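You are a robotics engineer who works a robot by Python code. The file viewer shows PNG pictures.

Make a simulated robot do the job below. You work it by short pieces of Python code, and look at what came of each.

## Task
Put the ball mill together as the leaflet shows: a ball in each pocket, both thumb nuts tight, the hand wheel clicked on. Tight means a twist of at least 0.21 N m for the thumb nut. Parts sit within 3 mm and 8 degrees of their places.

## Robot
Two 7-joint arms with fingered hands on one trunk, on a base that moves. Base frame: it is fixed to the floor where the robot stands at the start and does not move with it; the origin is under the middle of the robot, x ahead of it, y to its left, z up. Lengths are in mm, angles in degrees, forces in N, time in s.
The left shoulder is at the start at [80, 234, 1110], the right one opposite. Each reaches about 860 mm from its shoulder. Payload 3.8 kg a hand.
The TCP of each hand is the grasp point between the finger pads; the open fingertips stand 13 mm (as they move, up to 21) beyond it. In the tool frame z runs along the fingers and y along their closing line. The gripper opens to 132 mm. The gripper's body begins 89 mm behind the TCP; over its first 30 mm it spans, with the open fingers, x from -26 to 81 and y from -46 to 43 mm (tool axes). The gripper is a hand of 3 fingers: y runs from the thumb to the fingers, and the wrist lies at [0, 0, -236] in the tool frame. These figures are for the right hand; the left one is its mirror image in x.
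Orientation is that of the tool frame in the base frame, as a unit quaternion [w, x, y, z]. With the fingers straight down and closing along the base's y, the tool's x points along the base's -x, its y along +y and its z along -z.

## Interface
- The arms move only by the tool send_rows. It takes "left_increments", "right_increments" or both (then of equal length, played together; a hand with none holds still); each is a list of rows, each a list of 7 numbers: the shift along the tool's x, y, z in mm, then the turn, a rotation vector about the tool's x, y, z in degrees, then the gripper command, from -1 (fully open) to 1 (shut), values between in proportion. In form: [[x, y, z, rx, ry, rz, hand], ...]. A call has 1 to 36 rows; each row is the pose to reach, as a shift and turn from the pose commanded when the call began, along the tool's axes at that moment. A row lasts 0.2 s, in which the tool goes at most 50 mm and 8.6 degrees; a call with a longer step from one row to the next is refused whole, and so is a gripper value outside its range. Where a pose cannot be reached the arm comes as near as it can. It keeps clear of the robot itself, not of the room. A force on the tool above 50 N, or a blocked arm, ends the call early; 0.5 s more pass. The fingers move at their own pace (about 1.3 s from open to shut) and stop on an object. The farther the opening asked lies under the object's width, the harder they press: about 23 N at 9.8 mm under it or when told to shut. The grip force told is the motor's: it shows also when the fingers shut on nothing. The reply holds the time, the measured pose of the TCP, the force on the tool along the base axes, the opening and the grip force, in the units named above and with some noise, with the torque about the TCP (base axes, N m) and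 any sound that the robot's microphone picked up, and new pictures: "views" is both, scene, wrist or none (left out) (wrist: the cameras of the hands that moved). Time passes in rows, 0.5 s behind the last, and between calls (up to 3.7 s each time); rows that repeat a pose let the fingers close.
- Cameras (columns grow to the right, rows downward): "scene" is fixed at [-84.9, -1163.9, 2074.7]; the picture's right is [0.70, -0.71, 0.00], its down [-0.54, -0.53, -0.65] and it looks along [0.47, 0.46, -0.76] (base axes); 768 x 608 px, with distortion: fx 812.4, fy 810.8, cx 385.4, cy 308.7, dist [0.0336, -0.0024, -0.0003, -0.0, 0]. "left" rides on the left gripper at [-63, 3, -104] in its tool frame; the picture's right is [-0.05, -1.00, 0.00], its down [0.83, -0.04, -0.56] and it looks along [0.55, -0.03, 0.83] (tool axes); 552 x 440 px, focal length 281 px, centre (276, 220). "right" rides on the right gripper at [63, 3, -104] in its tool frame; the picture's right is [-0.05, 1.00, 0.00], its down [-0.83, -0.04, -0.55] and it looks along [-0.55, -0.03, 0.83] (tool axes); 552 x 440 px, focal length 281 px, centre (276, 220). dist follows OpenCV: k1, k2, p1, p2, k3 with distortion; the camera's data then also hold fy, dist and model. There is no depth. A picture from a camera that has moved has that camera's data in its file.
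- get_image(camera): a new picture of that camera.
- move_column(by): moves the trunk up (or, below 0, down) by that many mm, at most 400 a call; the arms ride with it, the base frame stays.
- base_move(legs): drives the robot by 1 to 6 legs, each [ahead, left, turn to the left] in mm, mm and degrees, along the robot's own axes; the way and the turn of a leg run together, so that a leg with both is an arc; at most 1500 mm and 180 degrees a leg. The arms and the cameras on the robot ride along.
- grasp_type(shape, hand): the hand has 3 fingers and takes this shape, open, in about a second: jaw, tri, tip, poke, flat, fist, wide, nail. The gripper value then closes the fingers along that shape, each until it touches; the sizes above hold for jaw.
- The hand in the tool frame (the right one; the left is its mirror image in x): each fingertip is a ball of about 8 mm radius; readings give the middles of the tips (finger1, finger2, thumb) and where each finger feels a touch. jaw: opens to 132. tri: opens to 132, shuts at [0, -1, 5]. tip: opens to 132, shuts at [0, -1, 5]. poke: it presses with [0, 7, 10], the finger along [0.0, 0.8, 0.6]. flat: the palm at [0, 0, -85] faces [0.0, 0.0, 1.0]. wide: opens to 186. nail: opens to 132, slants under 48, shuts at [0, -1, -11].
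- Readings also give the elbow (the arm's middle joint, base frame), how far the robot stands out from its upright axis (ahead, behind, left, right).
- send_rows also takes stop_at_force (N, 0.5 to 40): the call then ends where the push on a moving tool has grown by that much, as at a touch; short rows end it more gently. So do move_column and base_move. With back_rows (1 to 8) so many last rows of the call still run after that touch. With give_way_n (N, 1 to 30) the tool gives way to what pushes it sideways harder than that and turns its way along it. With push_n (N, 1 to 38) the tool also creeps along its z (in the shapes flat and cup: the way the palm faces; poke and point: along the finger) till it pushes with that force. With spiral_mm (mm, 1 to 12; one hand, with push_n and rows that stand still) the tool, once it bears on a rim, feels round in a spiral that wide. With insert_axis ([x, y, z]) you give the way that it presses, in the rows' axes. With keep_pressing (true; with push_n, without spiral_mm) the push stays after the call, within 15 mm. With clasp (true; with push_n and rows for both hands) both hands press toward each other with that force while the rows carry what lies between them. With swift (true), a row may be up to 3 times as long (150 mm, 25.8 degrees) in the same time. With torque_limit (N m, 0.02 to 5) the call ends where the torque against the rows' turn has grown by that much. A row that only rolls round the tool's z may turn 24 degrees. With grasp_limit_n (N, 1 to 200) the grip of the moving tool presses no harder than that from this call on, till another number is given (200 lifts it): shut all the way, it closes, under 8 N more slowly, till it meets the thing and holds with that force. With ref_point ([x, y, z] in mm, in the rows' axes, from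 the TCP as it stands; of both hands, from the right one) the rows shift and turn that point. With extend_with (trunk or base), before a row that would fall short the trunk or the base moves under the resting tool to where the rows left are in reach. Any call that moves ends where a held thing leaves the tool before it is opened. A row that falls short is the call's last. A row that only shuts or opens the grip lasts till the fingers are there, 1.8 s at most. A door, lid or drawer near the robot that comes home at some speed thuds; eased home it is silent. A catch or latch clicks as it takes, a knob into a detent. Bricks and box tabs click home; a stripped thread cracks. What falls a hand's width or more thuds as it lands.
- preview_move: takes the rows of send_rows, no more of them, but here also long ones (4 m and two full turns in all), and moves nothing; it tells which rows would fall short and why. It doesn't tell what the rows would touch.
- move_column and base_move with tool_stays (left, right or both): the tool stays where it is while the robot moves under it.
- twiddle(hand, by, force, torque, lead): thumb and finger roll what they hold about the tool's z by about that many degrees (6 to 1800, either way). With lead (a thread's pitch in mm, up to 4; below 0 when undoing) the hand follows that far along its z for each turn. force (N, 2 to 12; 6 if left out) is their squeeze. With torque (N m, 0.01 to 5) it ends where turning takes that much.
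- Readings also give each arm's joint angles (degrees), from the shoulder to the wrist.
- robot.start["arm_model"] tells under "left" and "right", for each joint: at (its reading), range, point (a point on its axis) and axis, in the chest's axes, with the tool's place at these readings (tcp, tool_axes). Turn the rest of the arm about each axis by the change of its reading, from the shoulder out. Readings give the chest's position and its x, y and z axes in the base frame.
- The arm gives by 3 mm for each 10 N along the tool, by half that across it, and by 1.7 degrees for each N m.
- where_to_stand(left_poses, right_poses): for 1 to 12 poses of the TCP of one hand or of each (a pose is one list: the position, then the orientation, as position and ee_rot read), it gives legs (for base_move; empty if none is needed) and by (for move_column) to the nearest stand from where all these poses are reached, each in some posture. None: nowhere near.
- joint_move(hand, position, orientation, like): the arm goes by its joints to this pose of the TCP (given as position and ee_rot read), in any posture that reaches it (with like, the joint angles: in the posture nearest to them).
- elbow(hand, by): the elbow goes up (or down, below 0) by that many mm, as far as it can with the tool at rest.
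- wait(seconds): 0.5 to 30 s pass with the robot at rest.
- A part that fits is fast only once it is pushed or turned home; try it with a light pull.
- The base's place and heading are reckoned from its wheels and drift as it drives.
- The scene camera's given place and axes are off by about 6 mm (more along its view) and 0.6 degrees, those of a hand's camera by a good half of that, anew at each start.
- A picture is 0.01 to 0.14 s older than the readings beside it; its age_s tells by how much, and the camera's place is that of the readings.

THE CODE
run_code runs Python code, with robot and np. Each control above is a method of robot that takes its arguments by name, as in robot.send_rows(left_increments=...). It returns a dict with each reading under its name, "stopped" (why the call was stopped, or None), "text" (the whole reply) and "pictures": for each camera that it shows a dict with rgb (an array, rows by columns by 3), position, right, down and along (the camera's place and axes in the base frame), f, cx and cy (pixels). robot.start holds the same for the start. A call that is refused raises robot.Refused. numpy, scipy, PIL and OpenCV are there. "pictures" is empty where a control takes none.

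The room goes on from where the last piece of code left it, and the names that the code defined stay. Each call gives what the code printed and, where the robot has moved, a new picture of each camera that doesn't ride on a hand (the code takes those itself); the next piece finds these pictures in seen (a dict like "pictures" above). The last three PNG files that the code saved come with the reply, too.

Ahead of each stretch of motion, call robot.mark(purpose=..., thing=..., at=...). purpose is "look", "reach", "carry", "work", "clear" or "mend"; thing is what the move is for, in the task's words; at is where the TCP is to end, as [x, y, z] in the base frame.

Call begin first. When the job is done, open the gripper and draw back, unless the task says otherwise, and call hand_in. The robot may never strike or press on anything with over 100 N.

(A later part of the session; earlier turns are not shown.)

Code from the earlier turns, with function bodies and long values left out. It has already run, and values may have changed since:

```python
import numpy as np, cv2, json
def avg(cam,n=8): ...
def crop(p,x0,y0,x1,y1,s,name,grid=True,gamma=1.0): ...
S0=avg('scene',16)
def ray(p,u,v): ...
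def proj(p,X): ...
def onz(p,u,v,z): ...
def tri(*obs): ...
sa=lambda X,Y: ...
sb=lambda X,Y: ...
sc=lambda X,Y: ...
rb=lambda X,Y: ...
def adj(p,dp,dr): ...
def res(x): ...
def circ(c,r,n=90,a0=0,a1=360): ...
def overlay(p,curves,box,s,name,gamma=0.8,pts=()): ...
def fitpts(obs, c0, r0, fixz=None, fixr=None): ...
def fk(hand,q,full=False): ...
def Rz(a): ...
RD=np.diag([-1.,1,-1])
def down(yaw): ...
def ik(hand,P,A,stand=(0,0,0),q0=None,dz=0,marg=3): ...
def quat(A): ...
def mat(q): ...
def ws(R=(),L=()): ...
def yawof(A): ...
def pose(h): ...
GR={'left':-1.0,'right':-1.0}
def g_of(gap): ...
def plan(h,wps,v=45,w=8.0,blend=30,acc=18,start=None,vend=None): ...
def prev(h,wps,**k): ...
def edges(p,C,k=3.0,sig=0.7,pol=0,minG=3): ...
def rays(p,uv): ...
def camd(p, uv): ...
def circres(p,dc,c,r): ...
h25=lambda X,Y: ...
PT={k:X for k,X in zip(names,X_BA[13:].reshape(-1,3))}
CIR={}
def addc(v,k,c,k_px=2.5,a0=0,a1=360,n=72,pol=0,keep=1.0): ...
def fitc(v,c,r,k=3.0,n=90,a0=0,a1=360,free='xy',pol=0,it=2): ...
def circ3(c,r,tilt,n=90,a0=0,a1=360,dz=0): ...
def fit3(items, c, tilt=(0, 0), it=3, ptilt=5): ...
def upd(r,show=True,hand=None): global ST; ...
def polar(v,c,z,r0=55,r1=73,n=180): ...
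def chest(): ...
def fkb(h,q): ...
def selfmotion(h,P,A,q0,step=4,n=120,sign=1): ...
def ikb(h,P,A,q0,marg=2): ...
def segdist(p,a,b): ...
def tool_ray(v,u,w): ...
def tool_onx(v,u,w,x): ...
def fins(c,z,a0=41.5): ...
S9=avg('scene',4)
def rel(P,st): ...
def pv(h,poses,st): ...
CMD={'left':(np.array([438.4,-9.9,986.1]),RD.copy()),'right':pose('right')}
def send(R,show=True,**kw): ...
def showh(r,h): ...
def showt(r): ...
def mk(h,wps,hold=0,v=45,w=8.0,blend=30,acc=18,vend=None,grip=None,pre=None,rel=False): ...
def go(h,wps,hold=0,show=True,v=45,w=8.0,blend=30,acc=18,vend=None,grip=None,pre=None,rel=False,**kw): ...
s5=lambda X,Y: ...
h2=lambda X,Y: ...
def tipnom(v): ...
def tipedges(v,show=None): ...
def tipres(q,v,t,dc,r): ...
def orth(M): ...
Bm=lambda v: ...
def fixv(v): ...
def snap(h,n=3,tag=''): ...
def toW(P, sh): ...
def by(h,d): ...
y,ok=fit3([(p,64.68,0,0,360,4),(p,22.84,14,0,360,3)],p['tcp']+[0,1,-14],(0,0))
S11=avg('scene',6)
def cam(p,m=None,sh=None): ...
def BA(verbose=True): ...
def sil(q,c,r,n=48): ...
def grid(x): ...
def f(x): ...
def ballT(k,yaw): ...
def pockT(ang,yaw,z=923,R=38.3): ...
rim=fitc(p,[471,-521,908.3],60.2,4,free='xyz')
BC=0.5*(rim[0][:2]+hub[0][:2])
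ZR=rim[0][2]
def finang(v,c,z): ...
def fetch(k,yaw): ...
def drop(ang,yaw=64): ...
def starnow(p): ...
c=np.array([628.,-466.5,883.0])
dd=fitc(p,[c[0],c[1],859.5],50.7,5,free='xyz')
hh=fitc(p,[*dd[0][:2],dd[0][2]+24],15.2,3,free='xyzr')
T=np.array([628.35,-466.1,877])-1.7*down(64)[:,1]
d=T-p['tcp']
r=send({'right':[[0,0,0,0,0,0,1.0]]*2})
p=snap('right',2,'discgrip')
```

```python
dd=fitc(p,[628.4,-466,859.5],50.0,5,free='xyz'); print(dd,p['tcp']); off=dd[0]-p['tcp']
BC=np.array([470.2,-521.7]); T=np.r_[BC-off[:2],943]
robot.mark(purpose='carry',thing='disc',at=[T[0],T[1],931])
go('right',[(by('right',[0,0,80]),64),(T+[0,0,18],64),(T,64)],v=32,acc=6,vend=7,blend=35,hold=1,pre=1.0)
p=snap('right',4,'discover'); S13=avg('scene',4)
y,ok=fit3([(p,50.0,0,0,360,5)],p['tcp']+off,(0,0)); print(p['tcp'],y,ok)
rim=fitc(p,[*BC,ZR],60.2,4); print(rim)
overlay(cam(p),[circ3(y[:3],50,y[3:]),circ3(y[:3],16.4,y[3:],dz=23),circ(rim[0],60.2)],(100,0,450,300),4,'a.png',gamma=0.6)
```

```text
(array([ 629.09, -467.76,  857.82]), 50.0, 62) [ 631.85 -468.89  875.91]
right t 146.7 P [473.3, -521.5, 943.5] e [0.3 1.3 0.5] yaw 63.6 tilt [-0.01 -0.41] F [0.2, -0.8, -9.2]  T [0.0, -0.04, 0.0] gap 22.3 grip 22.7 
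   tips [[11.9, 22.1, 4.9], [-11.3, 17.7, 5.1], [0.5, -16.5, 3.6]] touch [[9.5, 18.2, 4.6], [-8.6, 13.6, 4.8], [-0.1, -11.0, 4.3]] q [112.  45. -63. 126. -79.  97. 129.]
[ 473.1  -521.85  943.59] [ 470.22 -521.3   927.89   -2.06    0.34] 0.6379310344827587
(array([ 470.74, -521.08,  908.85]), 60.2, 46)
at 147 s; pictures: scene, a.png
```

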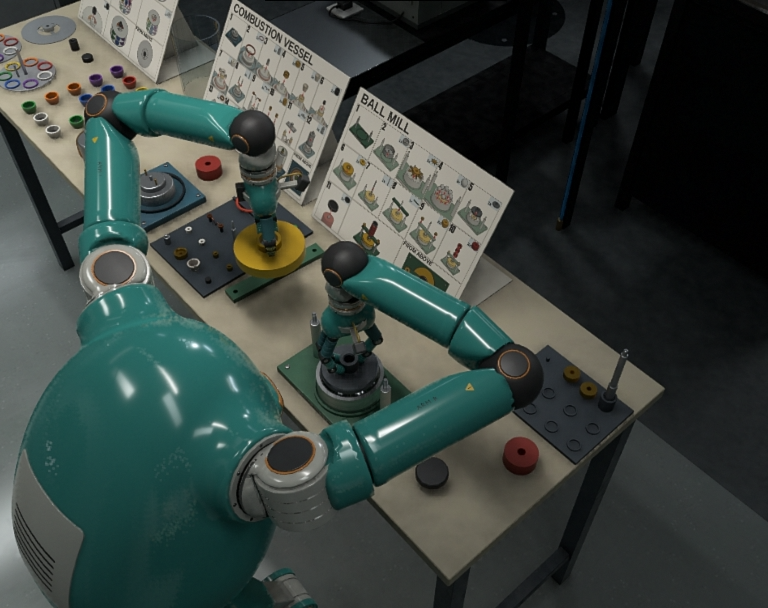

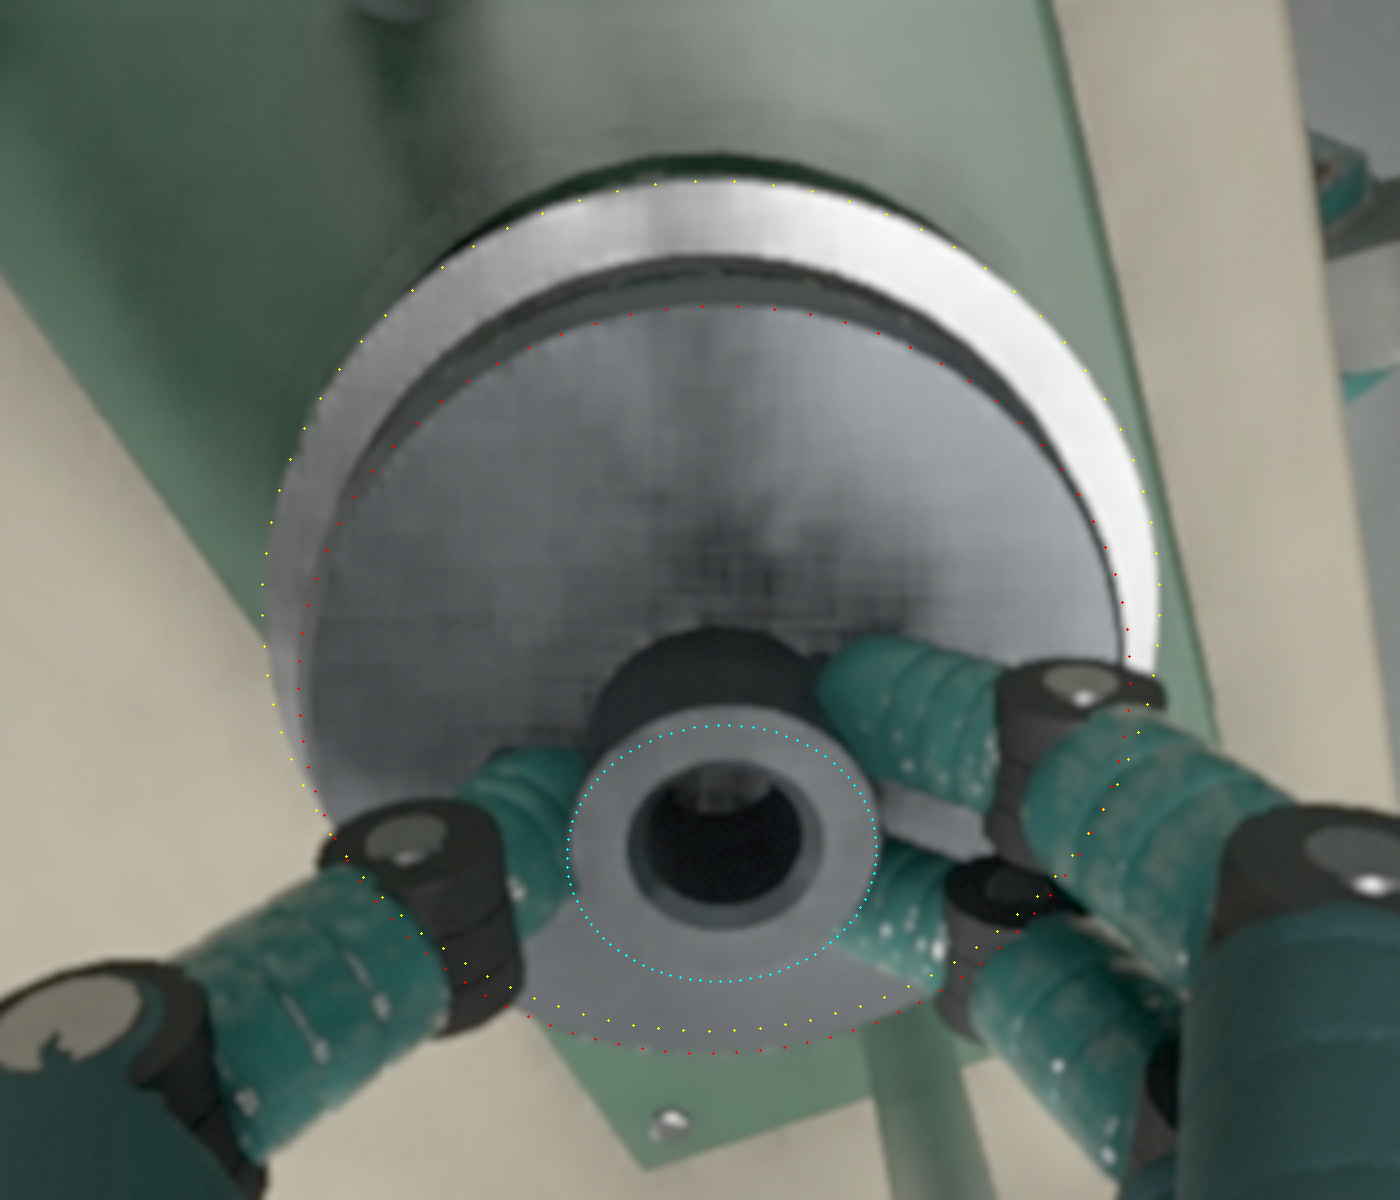

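```python
dd=fitc(p,y[:3],50.0,4,free='xyz'); hh=fitc(p,[*dd[0][:2],dd[0][2]+23.5],10.3,5,free='xyr'); print(dd,hh,rim)
d=np.r_[rim[0][:2]-0.5*(dd[0][:2]+hh[0][:2]),0]; print(d); assert np.linalg.norm(d)<3
go('right',[(by('right',d-[0,0,4]),None),(by('right',d-[0,0,20]),None)],v=4,blend=1,stop_at_force=8)
p=snap('right',3,'discdown'); dd2=fitc(p,dd[0]-[0,0,12],50.0,5,free='xyz'); print(p['tcp'],dd2,fitc(p,[*BC,ZR],60.2,4))
overlay(cam(p),[circ(dd2[0],50),circ(rim[0],60.2)],(100,0,450,300),3,'a.png',gamma=0.6)
```

```text
(array([ 470.16, -520.8 ,  925.53]), 50.0, 50) (array([ 469.75, -520.79,  949.03]), 10.7, 90) (array([ 470.74, -521.08,  908.85]), 60.2, 46)
[ 0.79 -0.29  0.  ]
right t 148.4 P [473.3, -521.9, 931.5] e [0. 0. 0.] yaw 63.6 tilt [-0.01 -0.41] F [1.2, 2.3, -7.3]  T [0.0, -0.02, 0.0] gap 22.4 grip 23.1 
   tips [[11.9, 22.1, 4.9], [-11.3, 17.7, 5.1], [-0.3, -17.0, 3.3]] touch [[9.3, 18.4, 5.1], [-8.0, 15.0, 5.5], [0.4, -10.8, 4.0]] q [111.  44. -64. 126. -81.  96. 129.]
   TEXT: ["stopped in row 6 (right hand): the force on the tool changed by as much as was asked; the commanded pose now lies on the row's line, as far along as the tool got"]
[ 472.59 -522.27  931.85] (array([ 469.92, -521.18,  913.47]), 50.0, 62) (array([ 469.68, -521.51,  908.85]), 60.2, 67)
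at 149 s; pictures: scene, a.png
```

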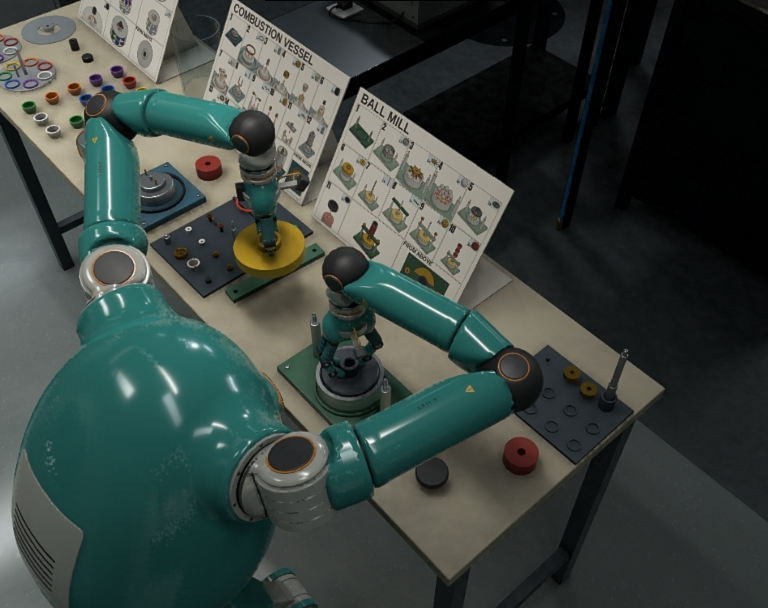

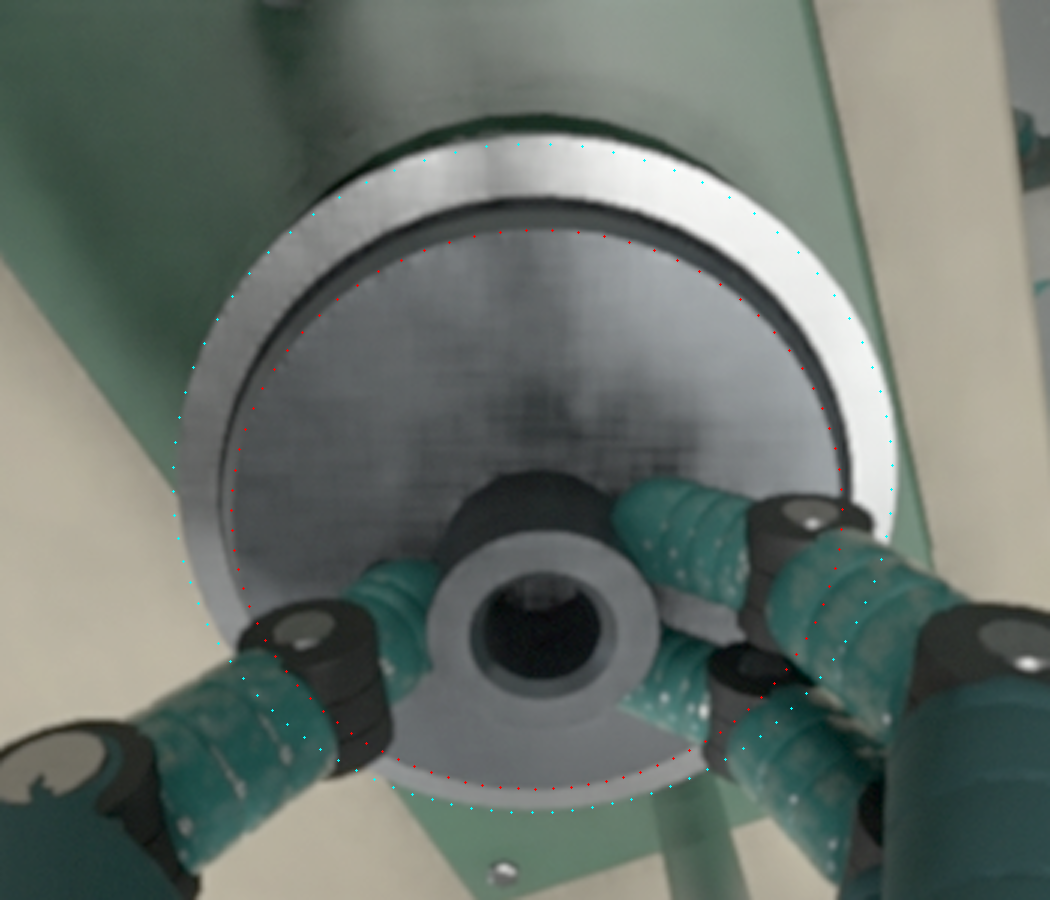

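```python
robot.mark(purpose='clear',thing='disc',at=[712,-886,975])
rr=mk('right',[(by('right',[0,0,45]),64,g_of(44)),([580,-600,990],50,g_of(46)),([670,-850,980],19,g_of(46)),([712,-886,975],19,g_of(46))],pre=g_of(42),blend=40)
print(len(rr)); print(robot.preview_move(right_increments=rr)['text'])
send({'right':rr[:1]+rr[1:]})
psp=snap('right',4,'sphover'); S14=avg('scene',6)
crop(psp,0,0,552,440,2.5,'a.png',gamma=0.7); crop(S14,300,325,400,425,8,'b.png',gamma=0.7)
```

```text
15
every row is in reach
right fingertips at the last pose, as now bent (base frame): [[695.0, -869.0, 969.0], [719.0, -865.0, 969.0], [719.0, -902.0, 971.0]]
right t 152.9 P [713.2, -885.2, 973.6] e [ 1.2  0.8 -1.4] yaw 19.5 tilt [-0.06  0.34] F [0.2, -0.6, 0.0]  T [-0.01, 0.02, 0.03] gap 45.3 grip 0.0 
   tips [[12.7, 31.0, 5.0], [-11.7, 30.8, 5.3], [0.3, -31.9, 3.9]] touch None q [104.  71. -62.  67. -88. 102.  88.]
at 153 s; pictures: scene, a.png, b.png
```

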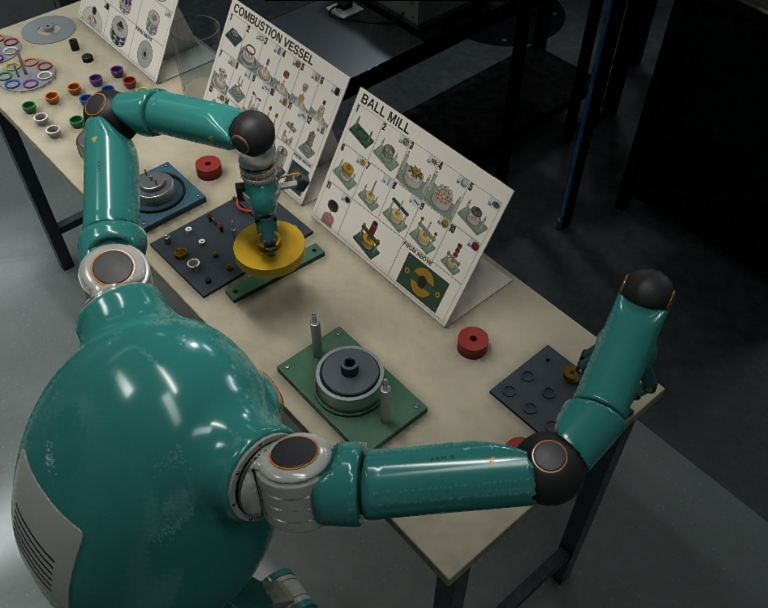

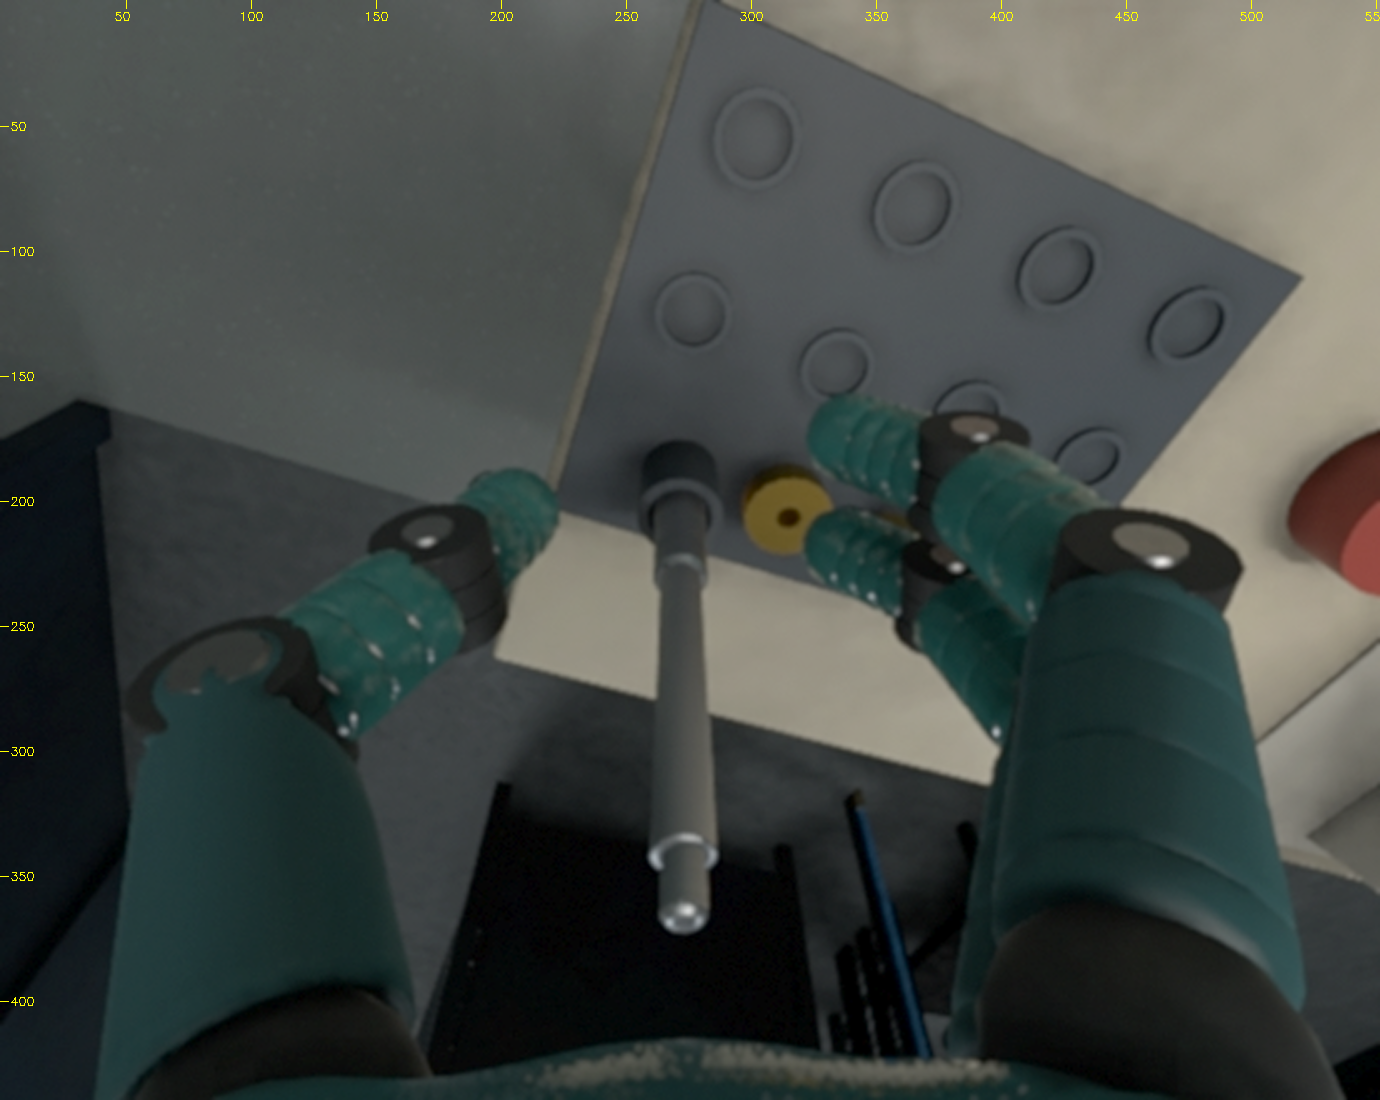

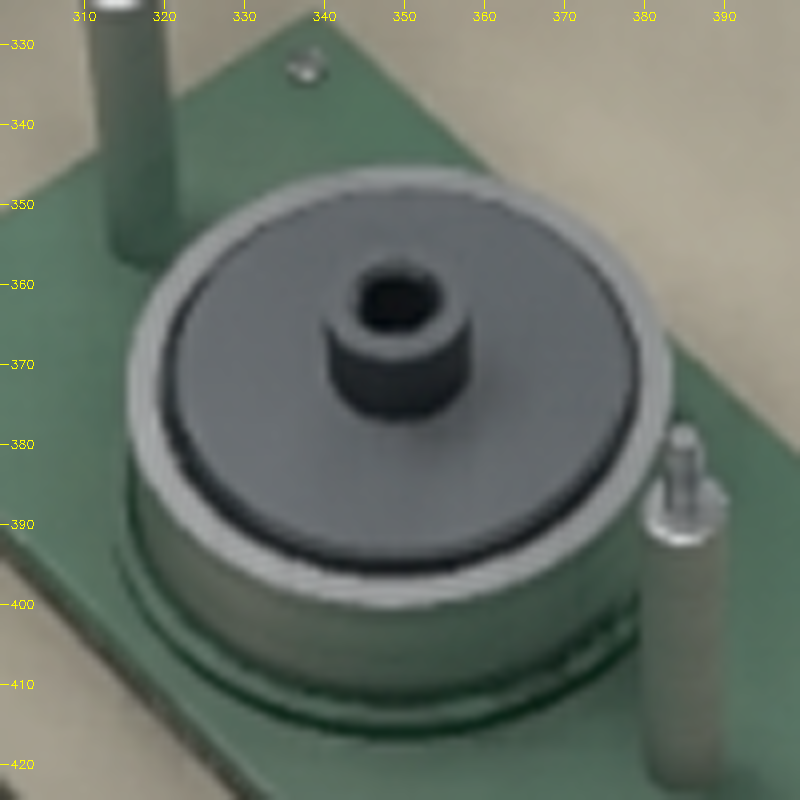

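```python
p=snap('left',2,'lidwait'); y,ok=fit3([(p,64.68,0,0,360,4),(p,22.84,14,0,360,3)],p['tcp']+[0,1,-14],(0,0)); offL=y[:3]-p['tcp']; print(y,ok,offL,p['tcp'],CMD['left'][0])
CMD['left']=(0.5*(p['tcp']+pose('left')[0]),CMD['left'][1])
T=np.r_[np.array([471,-519.5])-offL[:2],965]
robot.mark(purpose='carry',thing='lid',at=[T[0],T[1],938])
go('left',[([490,-420,1040],-42),([T[0],T[1],1040],-50),(T,-50)],v=34,acc=9,vend=6,blend=30,hold=1)
pL=p=snap('left',3,'lidover'); S15=avg('scene',6)
y,ok=fit3([(p,64.68,0,0,360,4),(p,22.84,14,0,360,3)],p['tcp']+offL,(0,0)); print(y,ok)
overlay(cam(p),[circ3(y[:3],64.68,y[3:]),circ([470.1,-518,937],16.4),circ([470.1,-518,937],10.5)],(0,0,552,440),2.5,'a.png',gamma=0.7,pts=[PT[k] for k in('boltNL','boltFR','boltNR','boltFL','postL','postR')])
overlay(cam(S15),[circ3(y[:3],64.68,y[3:]),circ3(y[:3],64.68,y[3:],dz=-21),circ(CIR['bowl2'],60.2)],(295,305,405,425),8,'b.png',gamma=0.7)
```

```text
[ 512.86 -265.58 1017.19   -0.22   -0.05] 0.9338842975206612 [  0.33   1.11 -14.67] [ 512.54 -266.7  1031.86] [ 516.73 -269.16 1030.  ]
left t 156.2 P [471.6, -522.4, 965.3] e [ 0.9 -1.8  0.3] yaw -49.9 tilt [0.3  0.11] F [-0.2, 0.4, -2.0]  T [-0.03, 0.02, 0.02] gap 38.9 grip 23.1 
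   tips [[-11.1, 26.1, 4.5], [12.0, 26.9, 4.9], [0.1, -27.6, 2.6]] touch [[-8.9, 21.5, 4.8], [8.8, 21.3, 4.9], [-0.9, -20.6, 4.2]] q [124.  38. -71. 117. -75.  91. -29.]
[ 471.68 -520.89  950.06   -0.41   -0.05] 0.936
at 156 s; pictures: scene, a.png, b.png
```

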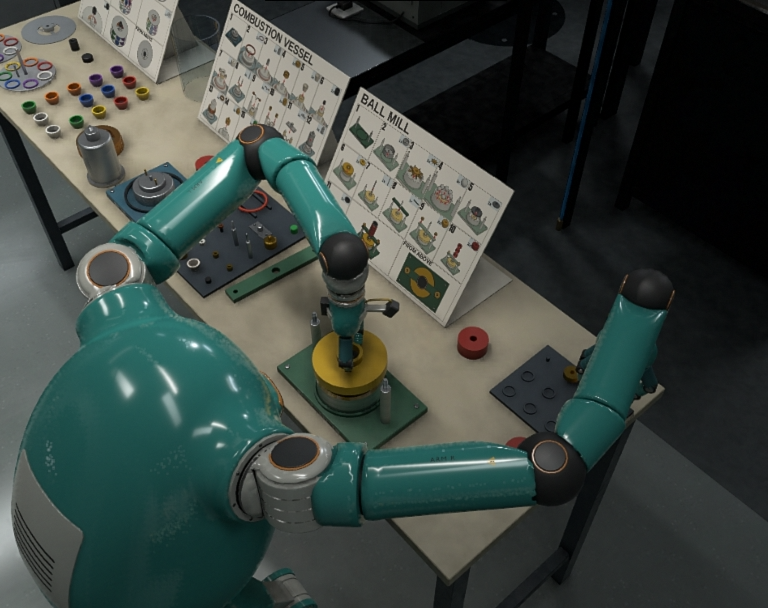

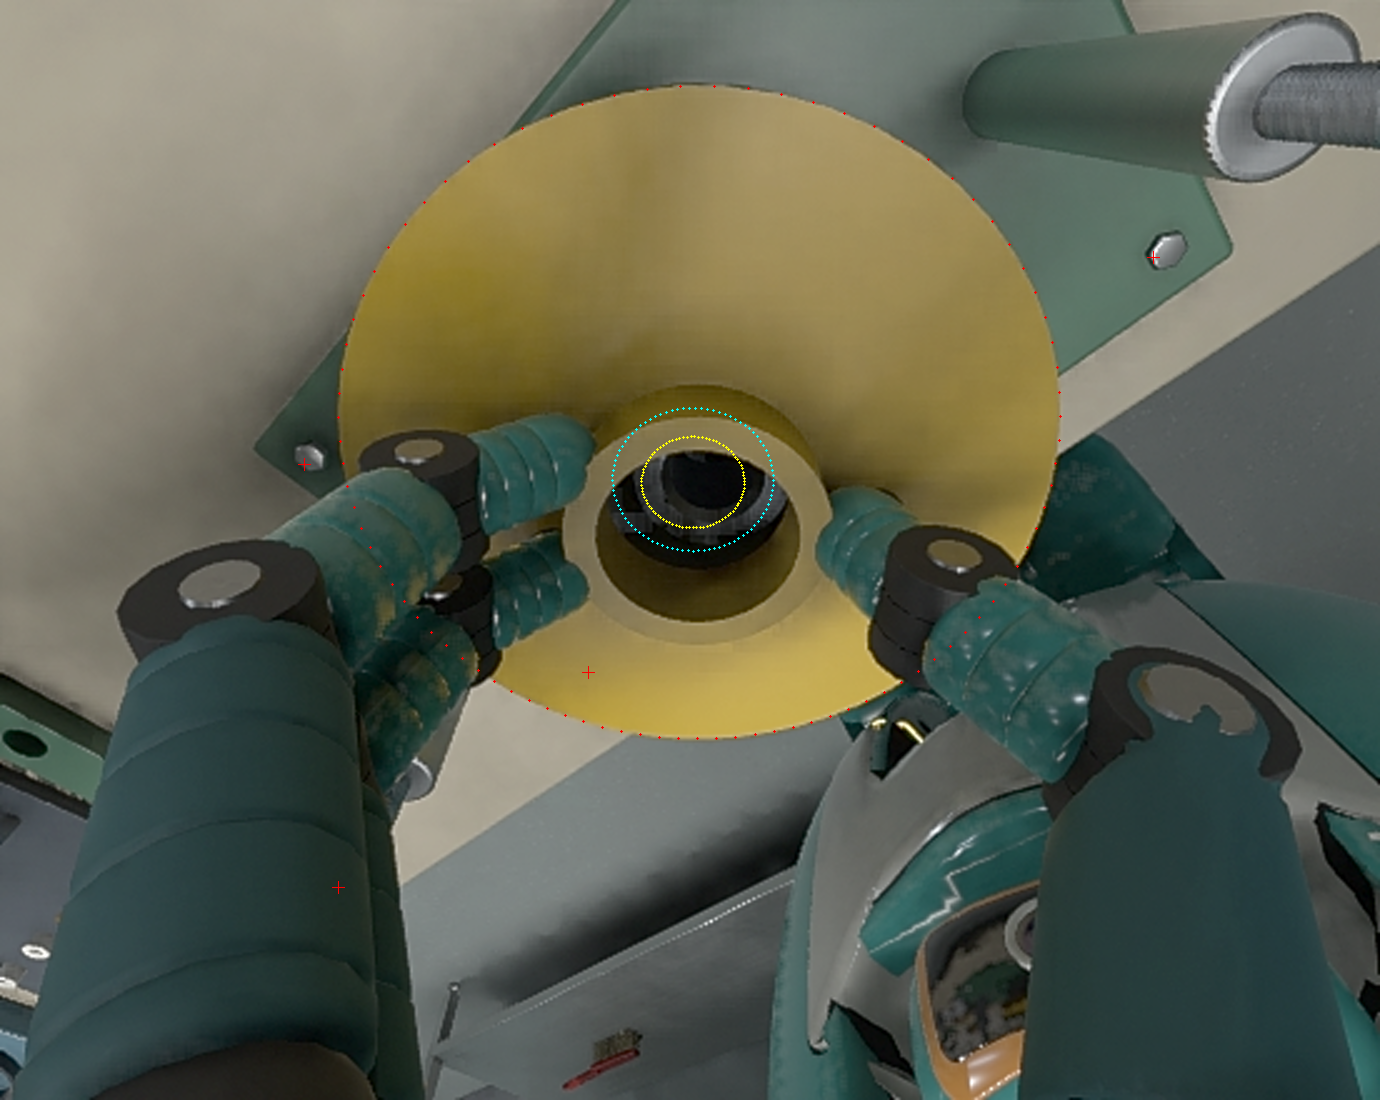

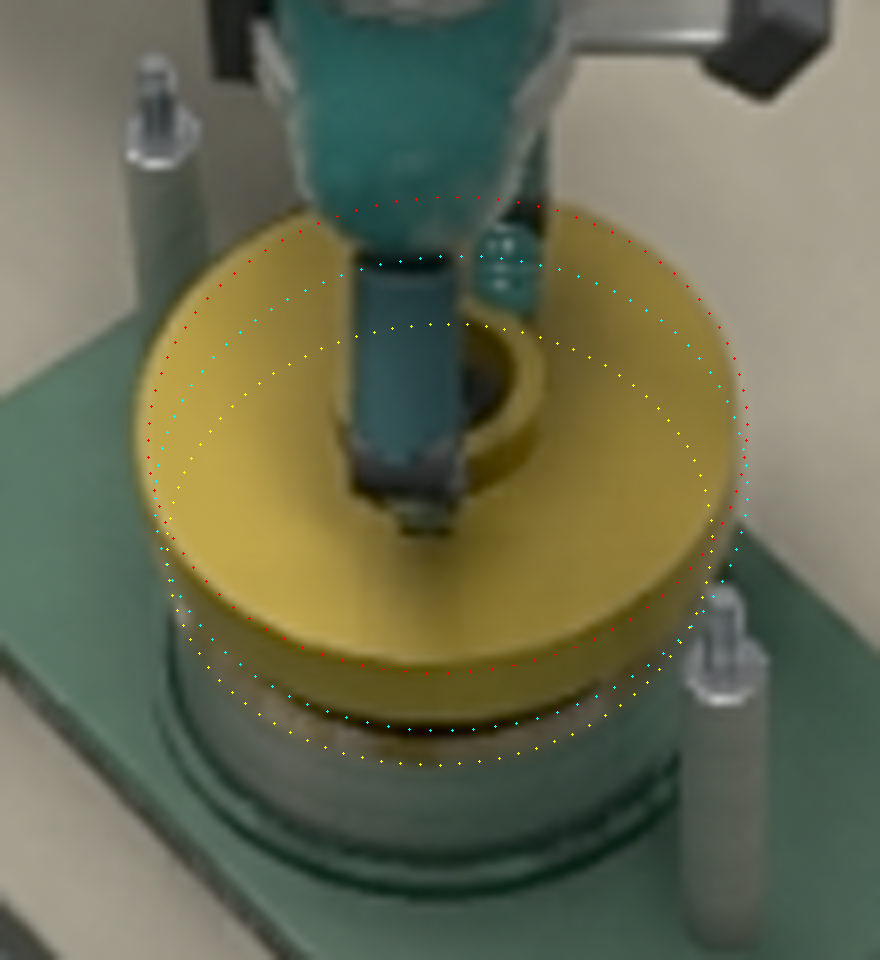

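```python
q=cam(pL); zb=PT['boltFL'][2]; print(zb)
a=onz(q,*h25(309,456),zb); b=onz(q,*h25(1167,249),zb); print(a,b,(a+b)/2,np.linalg.norm(a-b),np.linalg.norm(PT['boltFL']-PT['boltNR']),(PT['boltFL']+PT['boltNR'])/2)
sl=fitc(S15,y[:3],64.68,2.5); sb_=fitc(S14,CIR['bowl2'][:3],60.2,1.5); sh=fitc(S14,[470.1,-518,937],10.0,1.5); print('scene lid',sl,'bowl',sb_,'hub',sh)
m=(a+b)/2
overlay(q,[circ([m[0],m[1],937],16.4),circ([m[0],m[1],937],10.5),circ([m[0],m[1],935],8.4)],(230,165,330,255),10,'a.png',gamma=0.45)
```

```text
866.5840530482019
[ 538.16 -416.    866.58] [ 401.79 -626.52  866.58] [ 469.98 -521.26  866.58] 250.82304083389957 250.4693641973377 [ 470.11 -517.73  866.59]
scene lid (array([ 472.26, -517.18,  950.06]), 64.68, 76) bowl (array([ 469.81, -518.05,  908.29]), 60.2, 86) hub (array([ 470.46, -518.12,  937.  ]), 10.0, 67)
at 156 s; pictures: a.png
```

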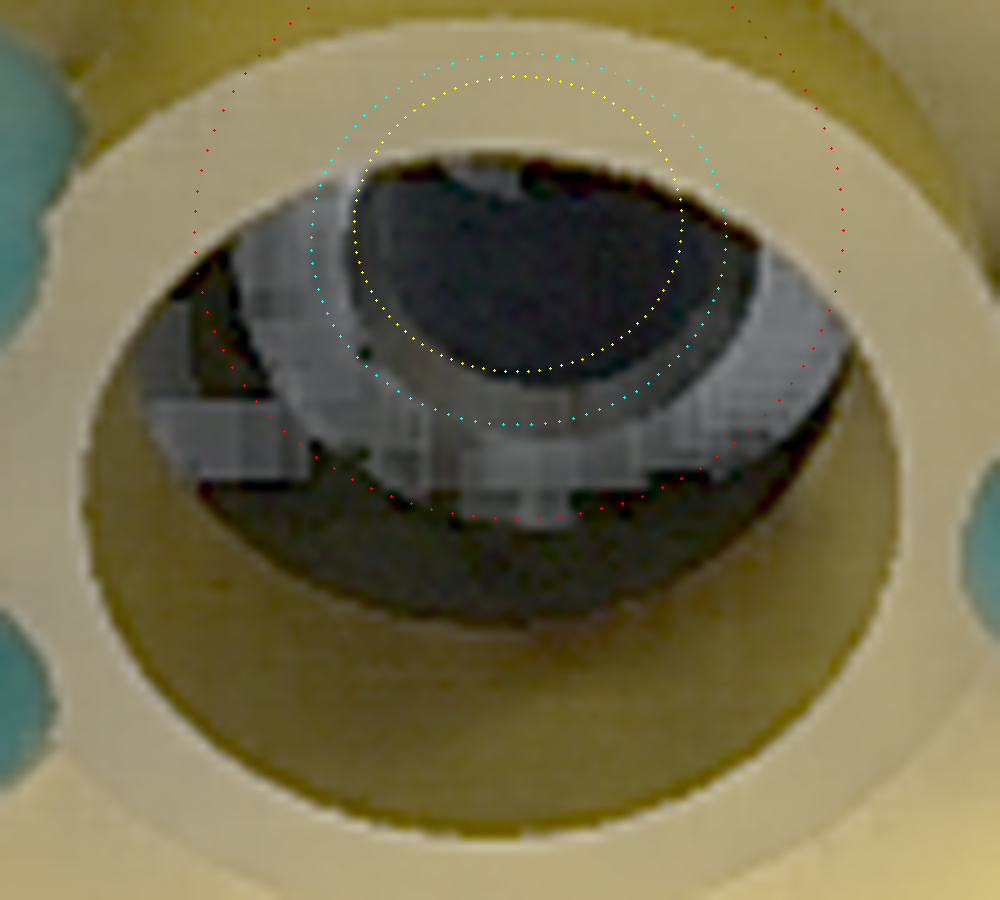

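```python
d=np.array([469.1-y[0],-521.8-y[1],0]); print(d)
go('left',[(by('left',d-[0,0,3]),None),(by('left',d-[0,0,16]),None),(by('left',d+[0.4,0.2,-40]),None)],v=5,blend=1.5,stop_at_force=4)
p=snap('left',3,'liddown'); S16=avg('scene',6)
y2,ok=fit3([(p,64.68,0,0,360,4),(p,22.84,14,0,360,3)],p['tcp']+offL,(0,0)); print(y2,ok,fitc(S16,y2[:3]+[0,3.5,0],64.68,2.5))
crop(p,180,120,380,290,5,'a.png',gamma=0.6); crop(S16,295,305,405,425,8,'b.png',gamma=0.7)
```

```text
[-2.58 -0.91  0.  ]
left t 158.3 P [469.1, -521.7, 937.2] e [0. 0. 0.] yaw -49.9 tilt [0.3  0.11] F [-0.4, -0.9, -0.5]  T [0.04, -0.01, -0.03] gap 39.0 grip 23.0 
   tips [[-11.1, 26.1, 4.5], [12.0, 26.9, 4.9], [0.1, -27.6, 2.6]] touch [[-9.3, 21.7, 4.9], [9.4, 21.9, 5.1], [0.4, -21.4, 3.5]] q [121.  37. -73. 118. -79.  89. -28.]
   TEXT: ["stopped in row 8 (left hand): the force on the tool changed by as much as was asked; the commanded pose now lies on the row's line, as far along as the tool got"]
[ 469.32 -520.65  922.76    0.22    0.09] 0.9032258064516129 (array([ 469.83, -518.36,  922.76]), 64.68, 76)
at 158 s; pictures: scene, a.png, b.png
```

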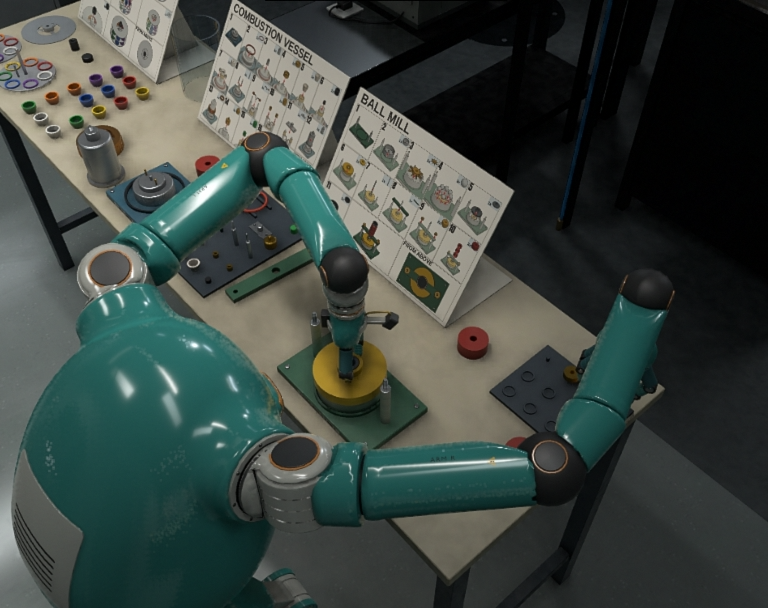

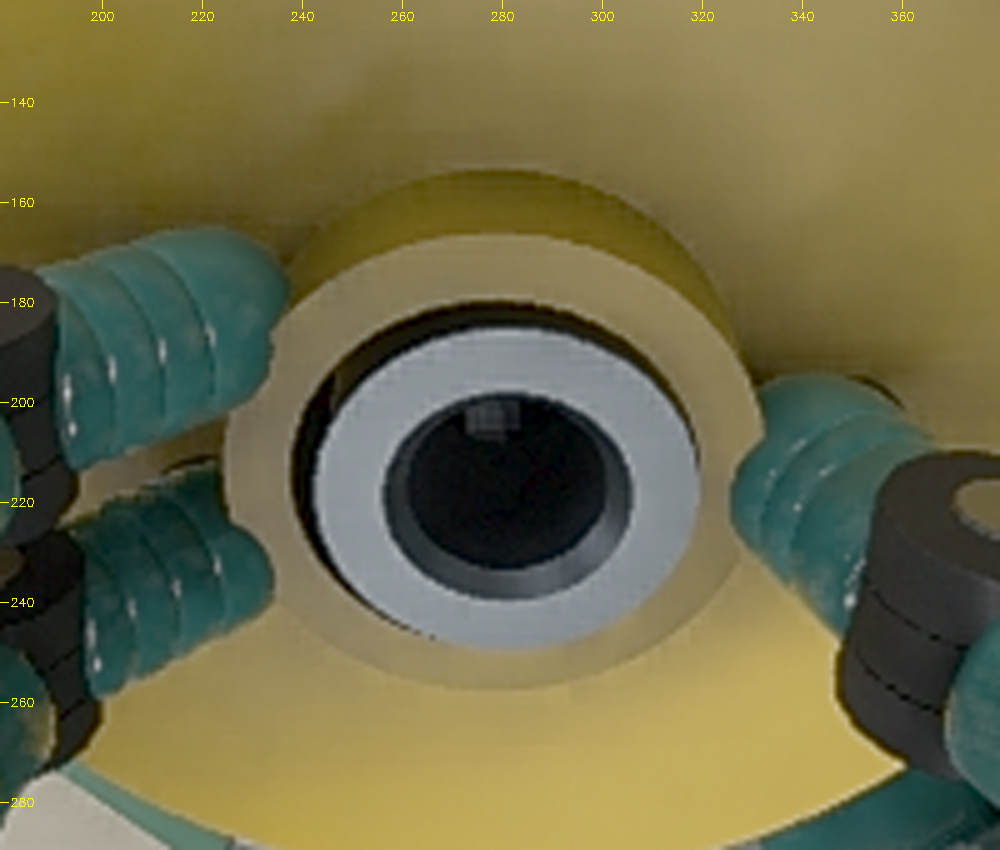

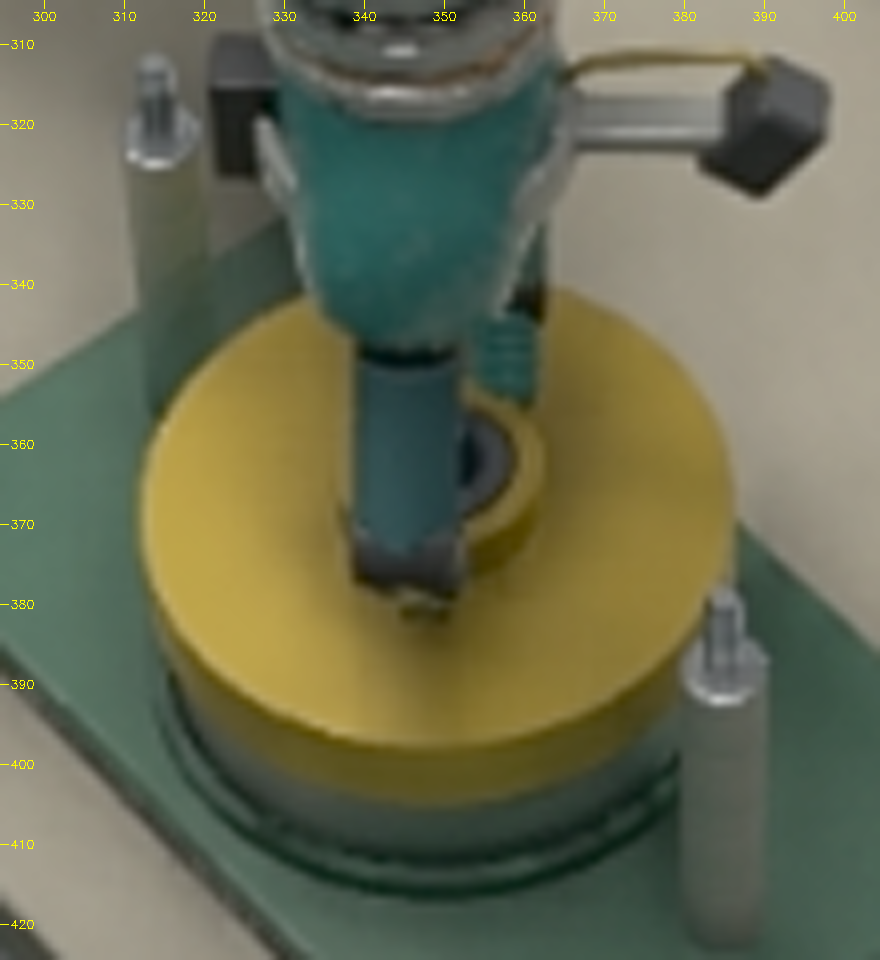

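```python
def intool(q,tcp,A):
    q=dict(q); q['position']=A.T@(q['position']-tcp)
    for k in('right','down','along'): q[k]=A.T@q[k]
    return q
q0=intool(cam(S9),np.array([438.4,-9.9,986.1]),RD); q1=intool(cam(S16),p['tcp']+[0.3,3,0],p['A'])
print('box top',tri((q0,100+240/9,90+665/9),(q1,295+243/8,305+55/8)),'bottom',tri((q0,100+280/9,90+835/9),(q1,295+250/8,305+175/8)))
print('cam',tri((q0,100+683/9,90+487/9),(q1,295+765/8,305+128/8)))
# spindle
q=cam(psp)
hold=fitc(psp,[770,-867,879],14.5,3,free='xyr',a0=110,a1=290); print('holder',hold)
for nm,a,b in (('step',(680,573),(1066,385)),('shoulder',(684,856),(1122,222)),('top',(685,916),(1130,205)),('holder',(680,512),(1044,432))):
    print(nm,tri((q,*h25(*a)),(cam(S0),*sb(*b))))
crop(psp,240,160,345,385,6,'a.png',gamma=0.6); crop(S11,215,110,330,290,6,'b.png',gamma=0.7)
```

```text
box top (array([  33.61,   -0.18, -135.69]), array([0.36, 0.36])) bottom (array([ 35.06,   4.13, -90.19]), array([1.29, 1.29]))
cam (array([ -72.01,    1.13, -121.32]), array([0.18, 0.18]))
holder (array([ 769.51, -867.94,  879.  ]), 13.66, 44)
step (array([ 723.5 , -882.76,  974.37]), array([0.74, 0.74]))
shoulder (array([ 773.16, -866.02,  999.08]), array([2.21, 2.21]))
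top (array([ 769.63, -867.37, 1013.15]), array([1.82, 1.82]))
holder (array([ 738.21, -877.32,  925.61]), array([1.69, 1.69]))
at 158 s; pictures: a.png, b.png
```

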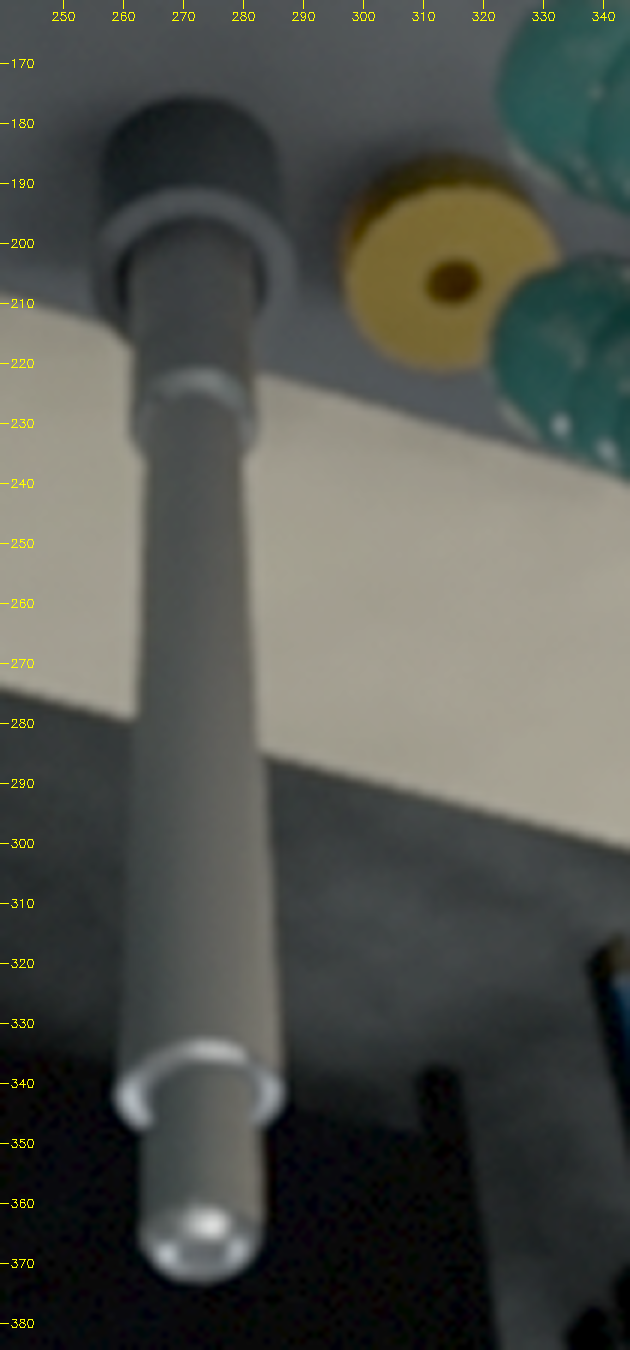

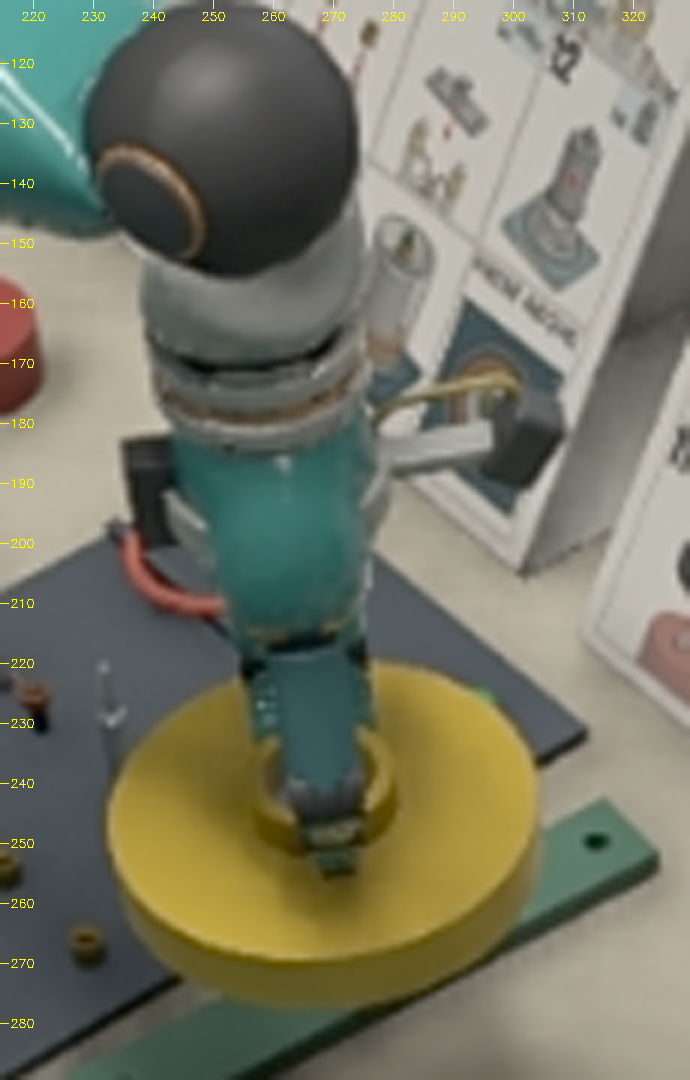

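```python
bd=PT['barF']-PT['barN']; byaw=float(np.degrees(np.arctan2(bd[1],bd[0]))); bc_=PT['barC']+[0,-2,0]; print(byaw,bc_)
robot.mark(purpose='clear',thing='lid',at=[float(bc_[0]),float(bc_[1]),905])
ll=mk('left',[(by('left',[0,0,85]),-50,g_of(54)),([540,-330,1025],-25,g_of(48)),([bc_[0],bc_[1],980],byaw,g_of(44)),([bc_[0],bc_[1],905],byaw,g_of(44))],pre=g_of(56),blend=40,hold=1)
T=np.array([769.6,-867.7,970])-3.5*down(19)[:,1]; d=T-psp['tcp']; print(d,psp['tcp'])
rr=[[0,0,0,0,0,0,GR['right']]]*(len(ll)-8)+mk('right',[(by('right',d),19,g_of(36))],v=14,acc=5,vend=4)
print(len(ll),len(rr))
send({'left':ll,'right':rr})
pr=snap('right',3,'spin'); pB=snap('left',3,'barhover'); S17=avg('scene',6)
overlay(cam(pr),[np.linspace([769.6,-867.7,880],[769.6,-867.7,1013],60)],(100,60,452,440),2.5,'a.png',gamma=0.6)
overlay(cam(pB),[],(0,0,552,440),2.5,'b.png',gamma=0.7,pts=[PT[k] for k in('barC','barN','barF')]); crop(S17,300,325,400,425,8,'c.png',gamma=0.7)
```

```text
-7.539971586950478 [ 563.65 -199.89  860.95]
[57.88 14.83 -3.87] [ 712.86 -885.84  973.87]
16 15
left t 162.8 P [564.7, -200.3, 905.6] e [ 1.1 -0.4  0.6] yaw -7.6 tilt [-0.12 -0.11] F [-0.9, 0.1, -1.0]  T [-0.03, 0.03, 0.02] gap 43.6 grip 0.0 
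   tips [[-12.0, 30.1, 5.7], [12.5, 29.6, 6.4], [-0.2, -31.1, 3.8]] touch None q [ 96.  94. -68. 126. -80.  84. -39.]
right t 162.8 P [770.5, -870.9, 970.5] e [ 0.6  0.3 -0.6] yaw 19.5 tilt [0.05 0.36] F [-0.8, -0.5, -1.1]  T [-0.06, -0.02, -0.02] gap 36.4 grip 0.1 
   tips [[12.4, 24.9, 4.9], [-12.2, 25.7, 5.2], [-0.5, -26.4, 3.9]] touch None q [110.  57. -65.  44. -92. 101.  78.]
at 163 s; pictures: scene, a.png, b.png, c.png
```

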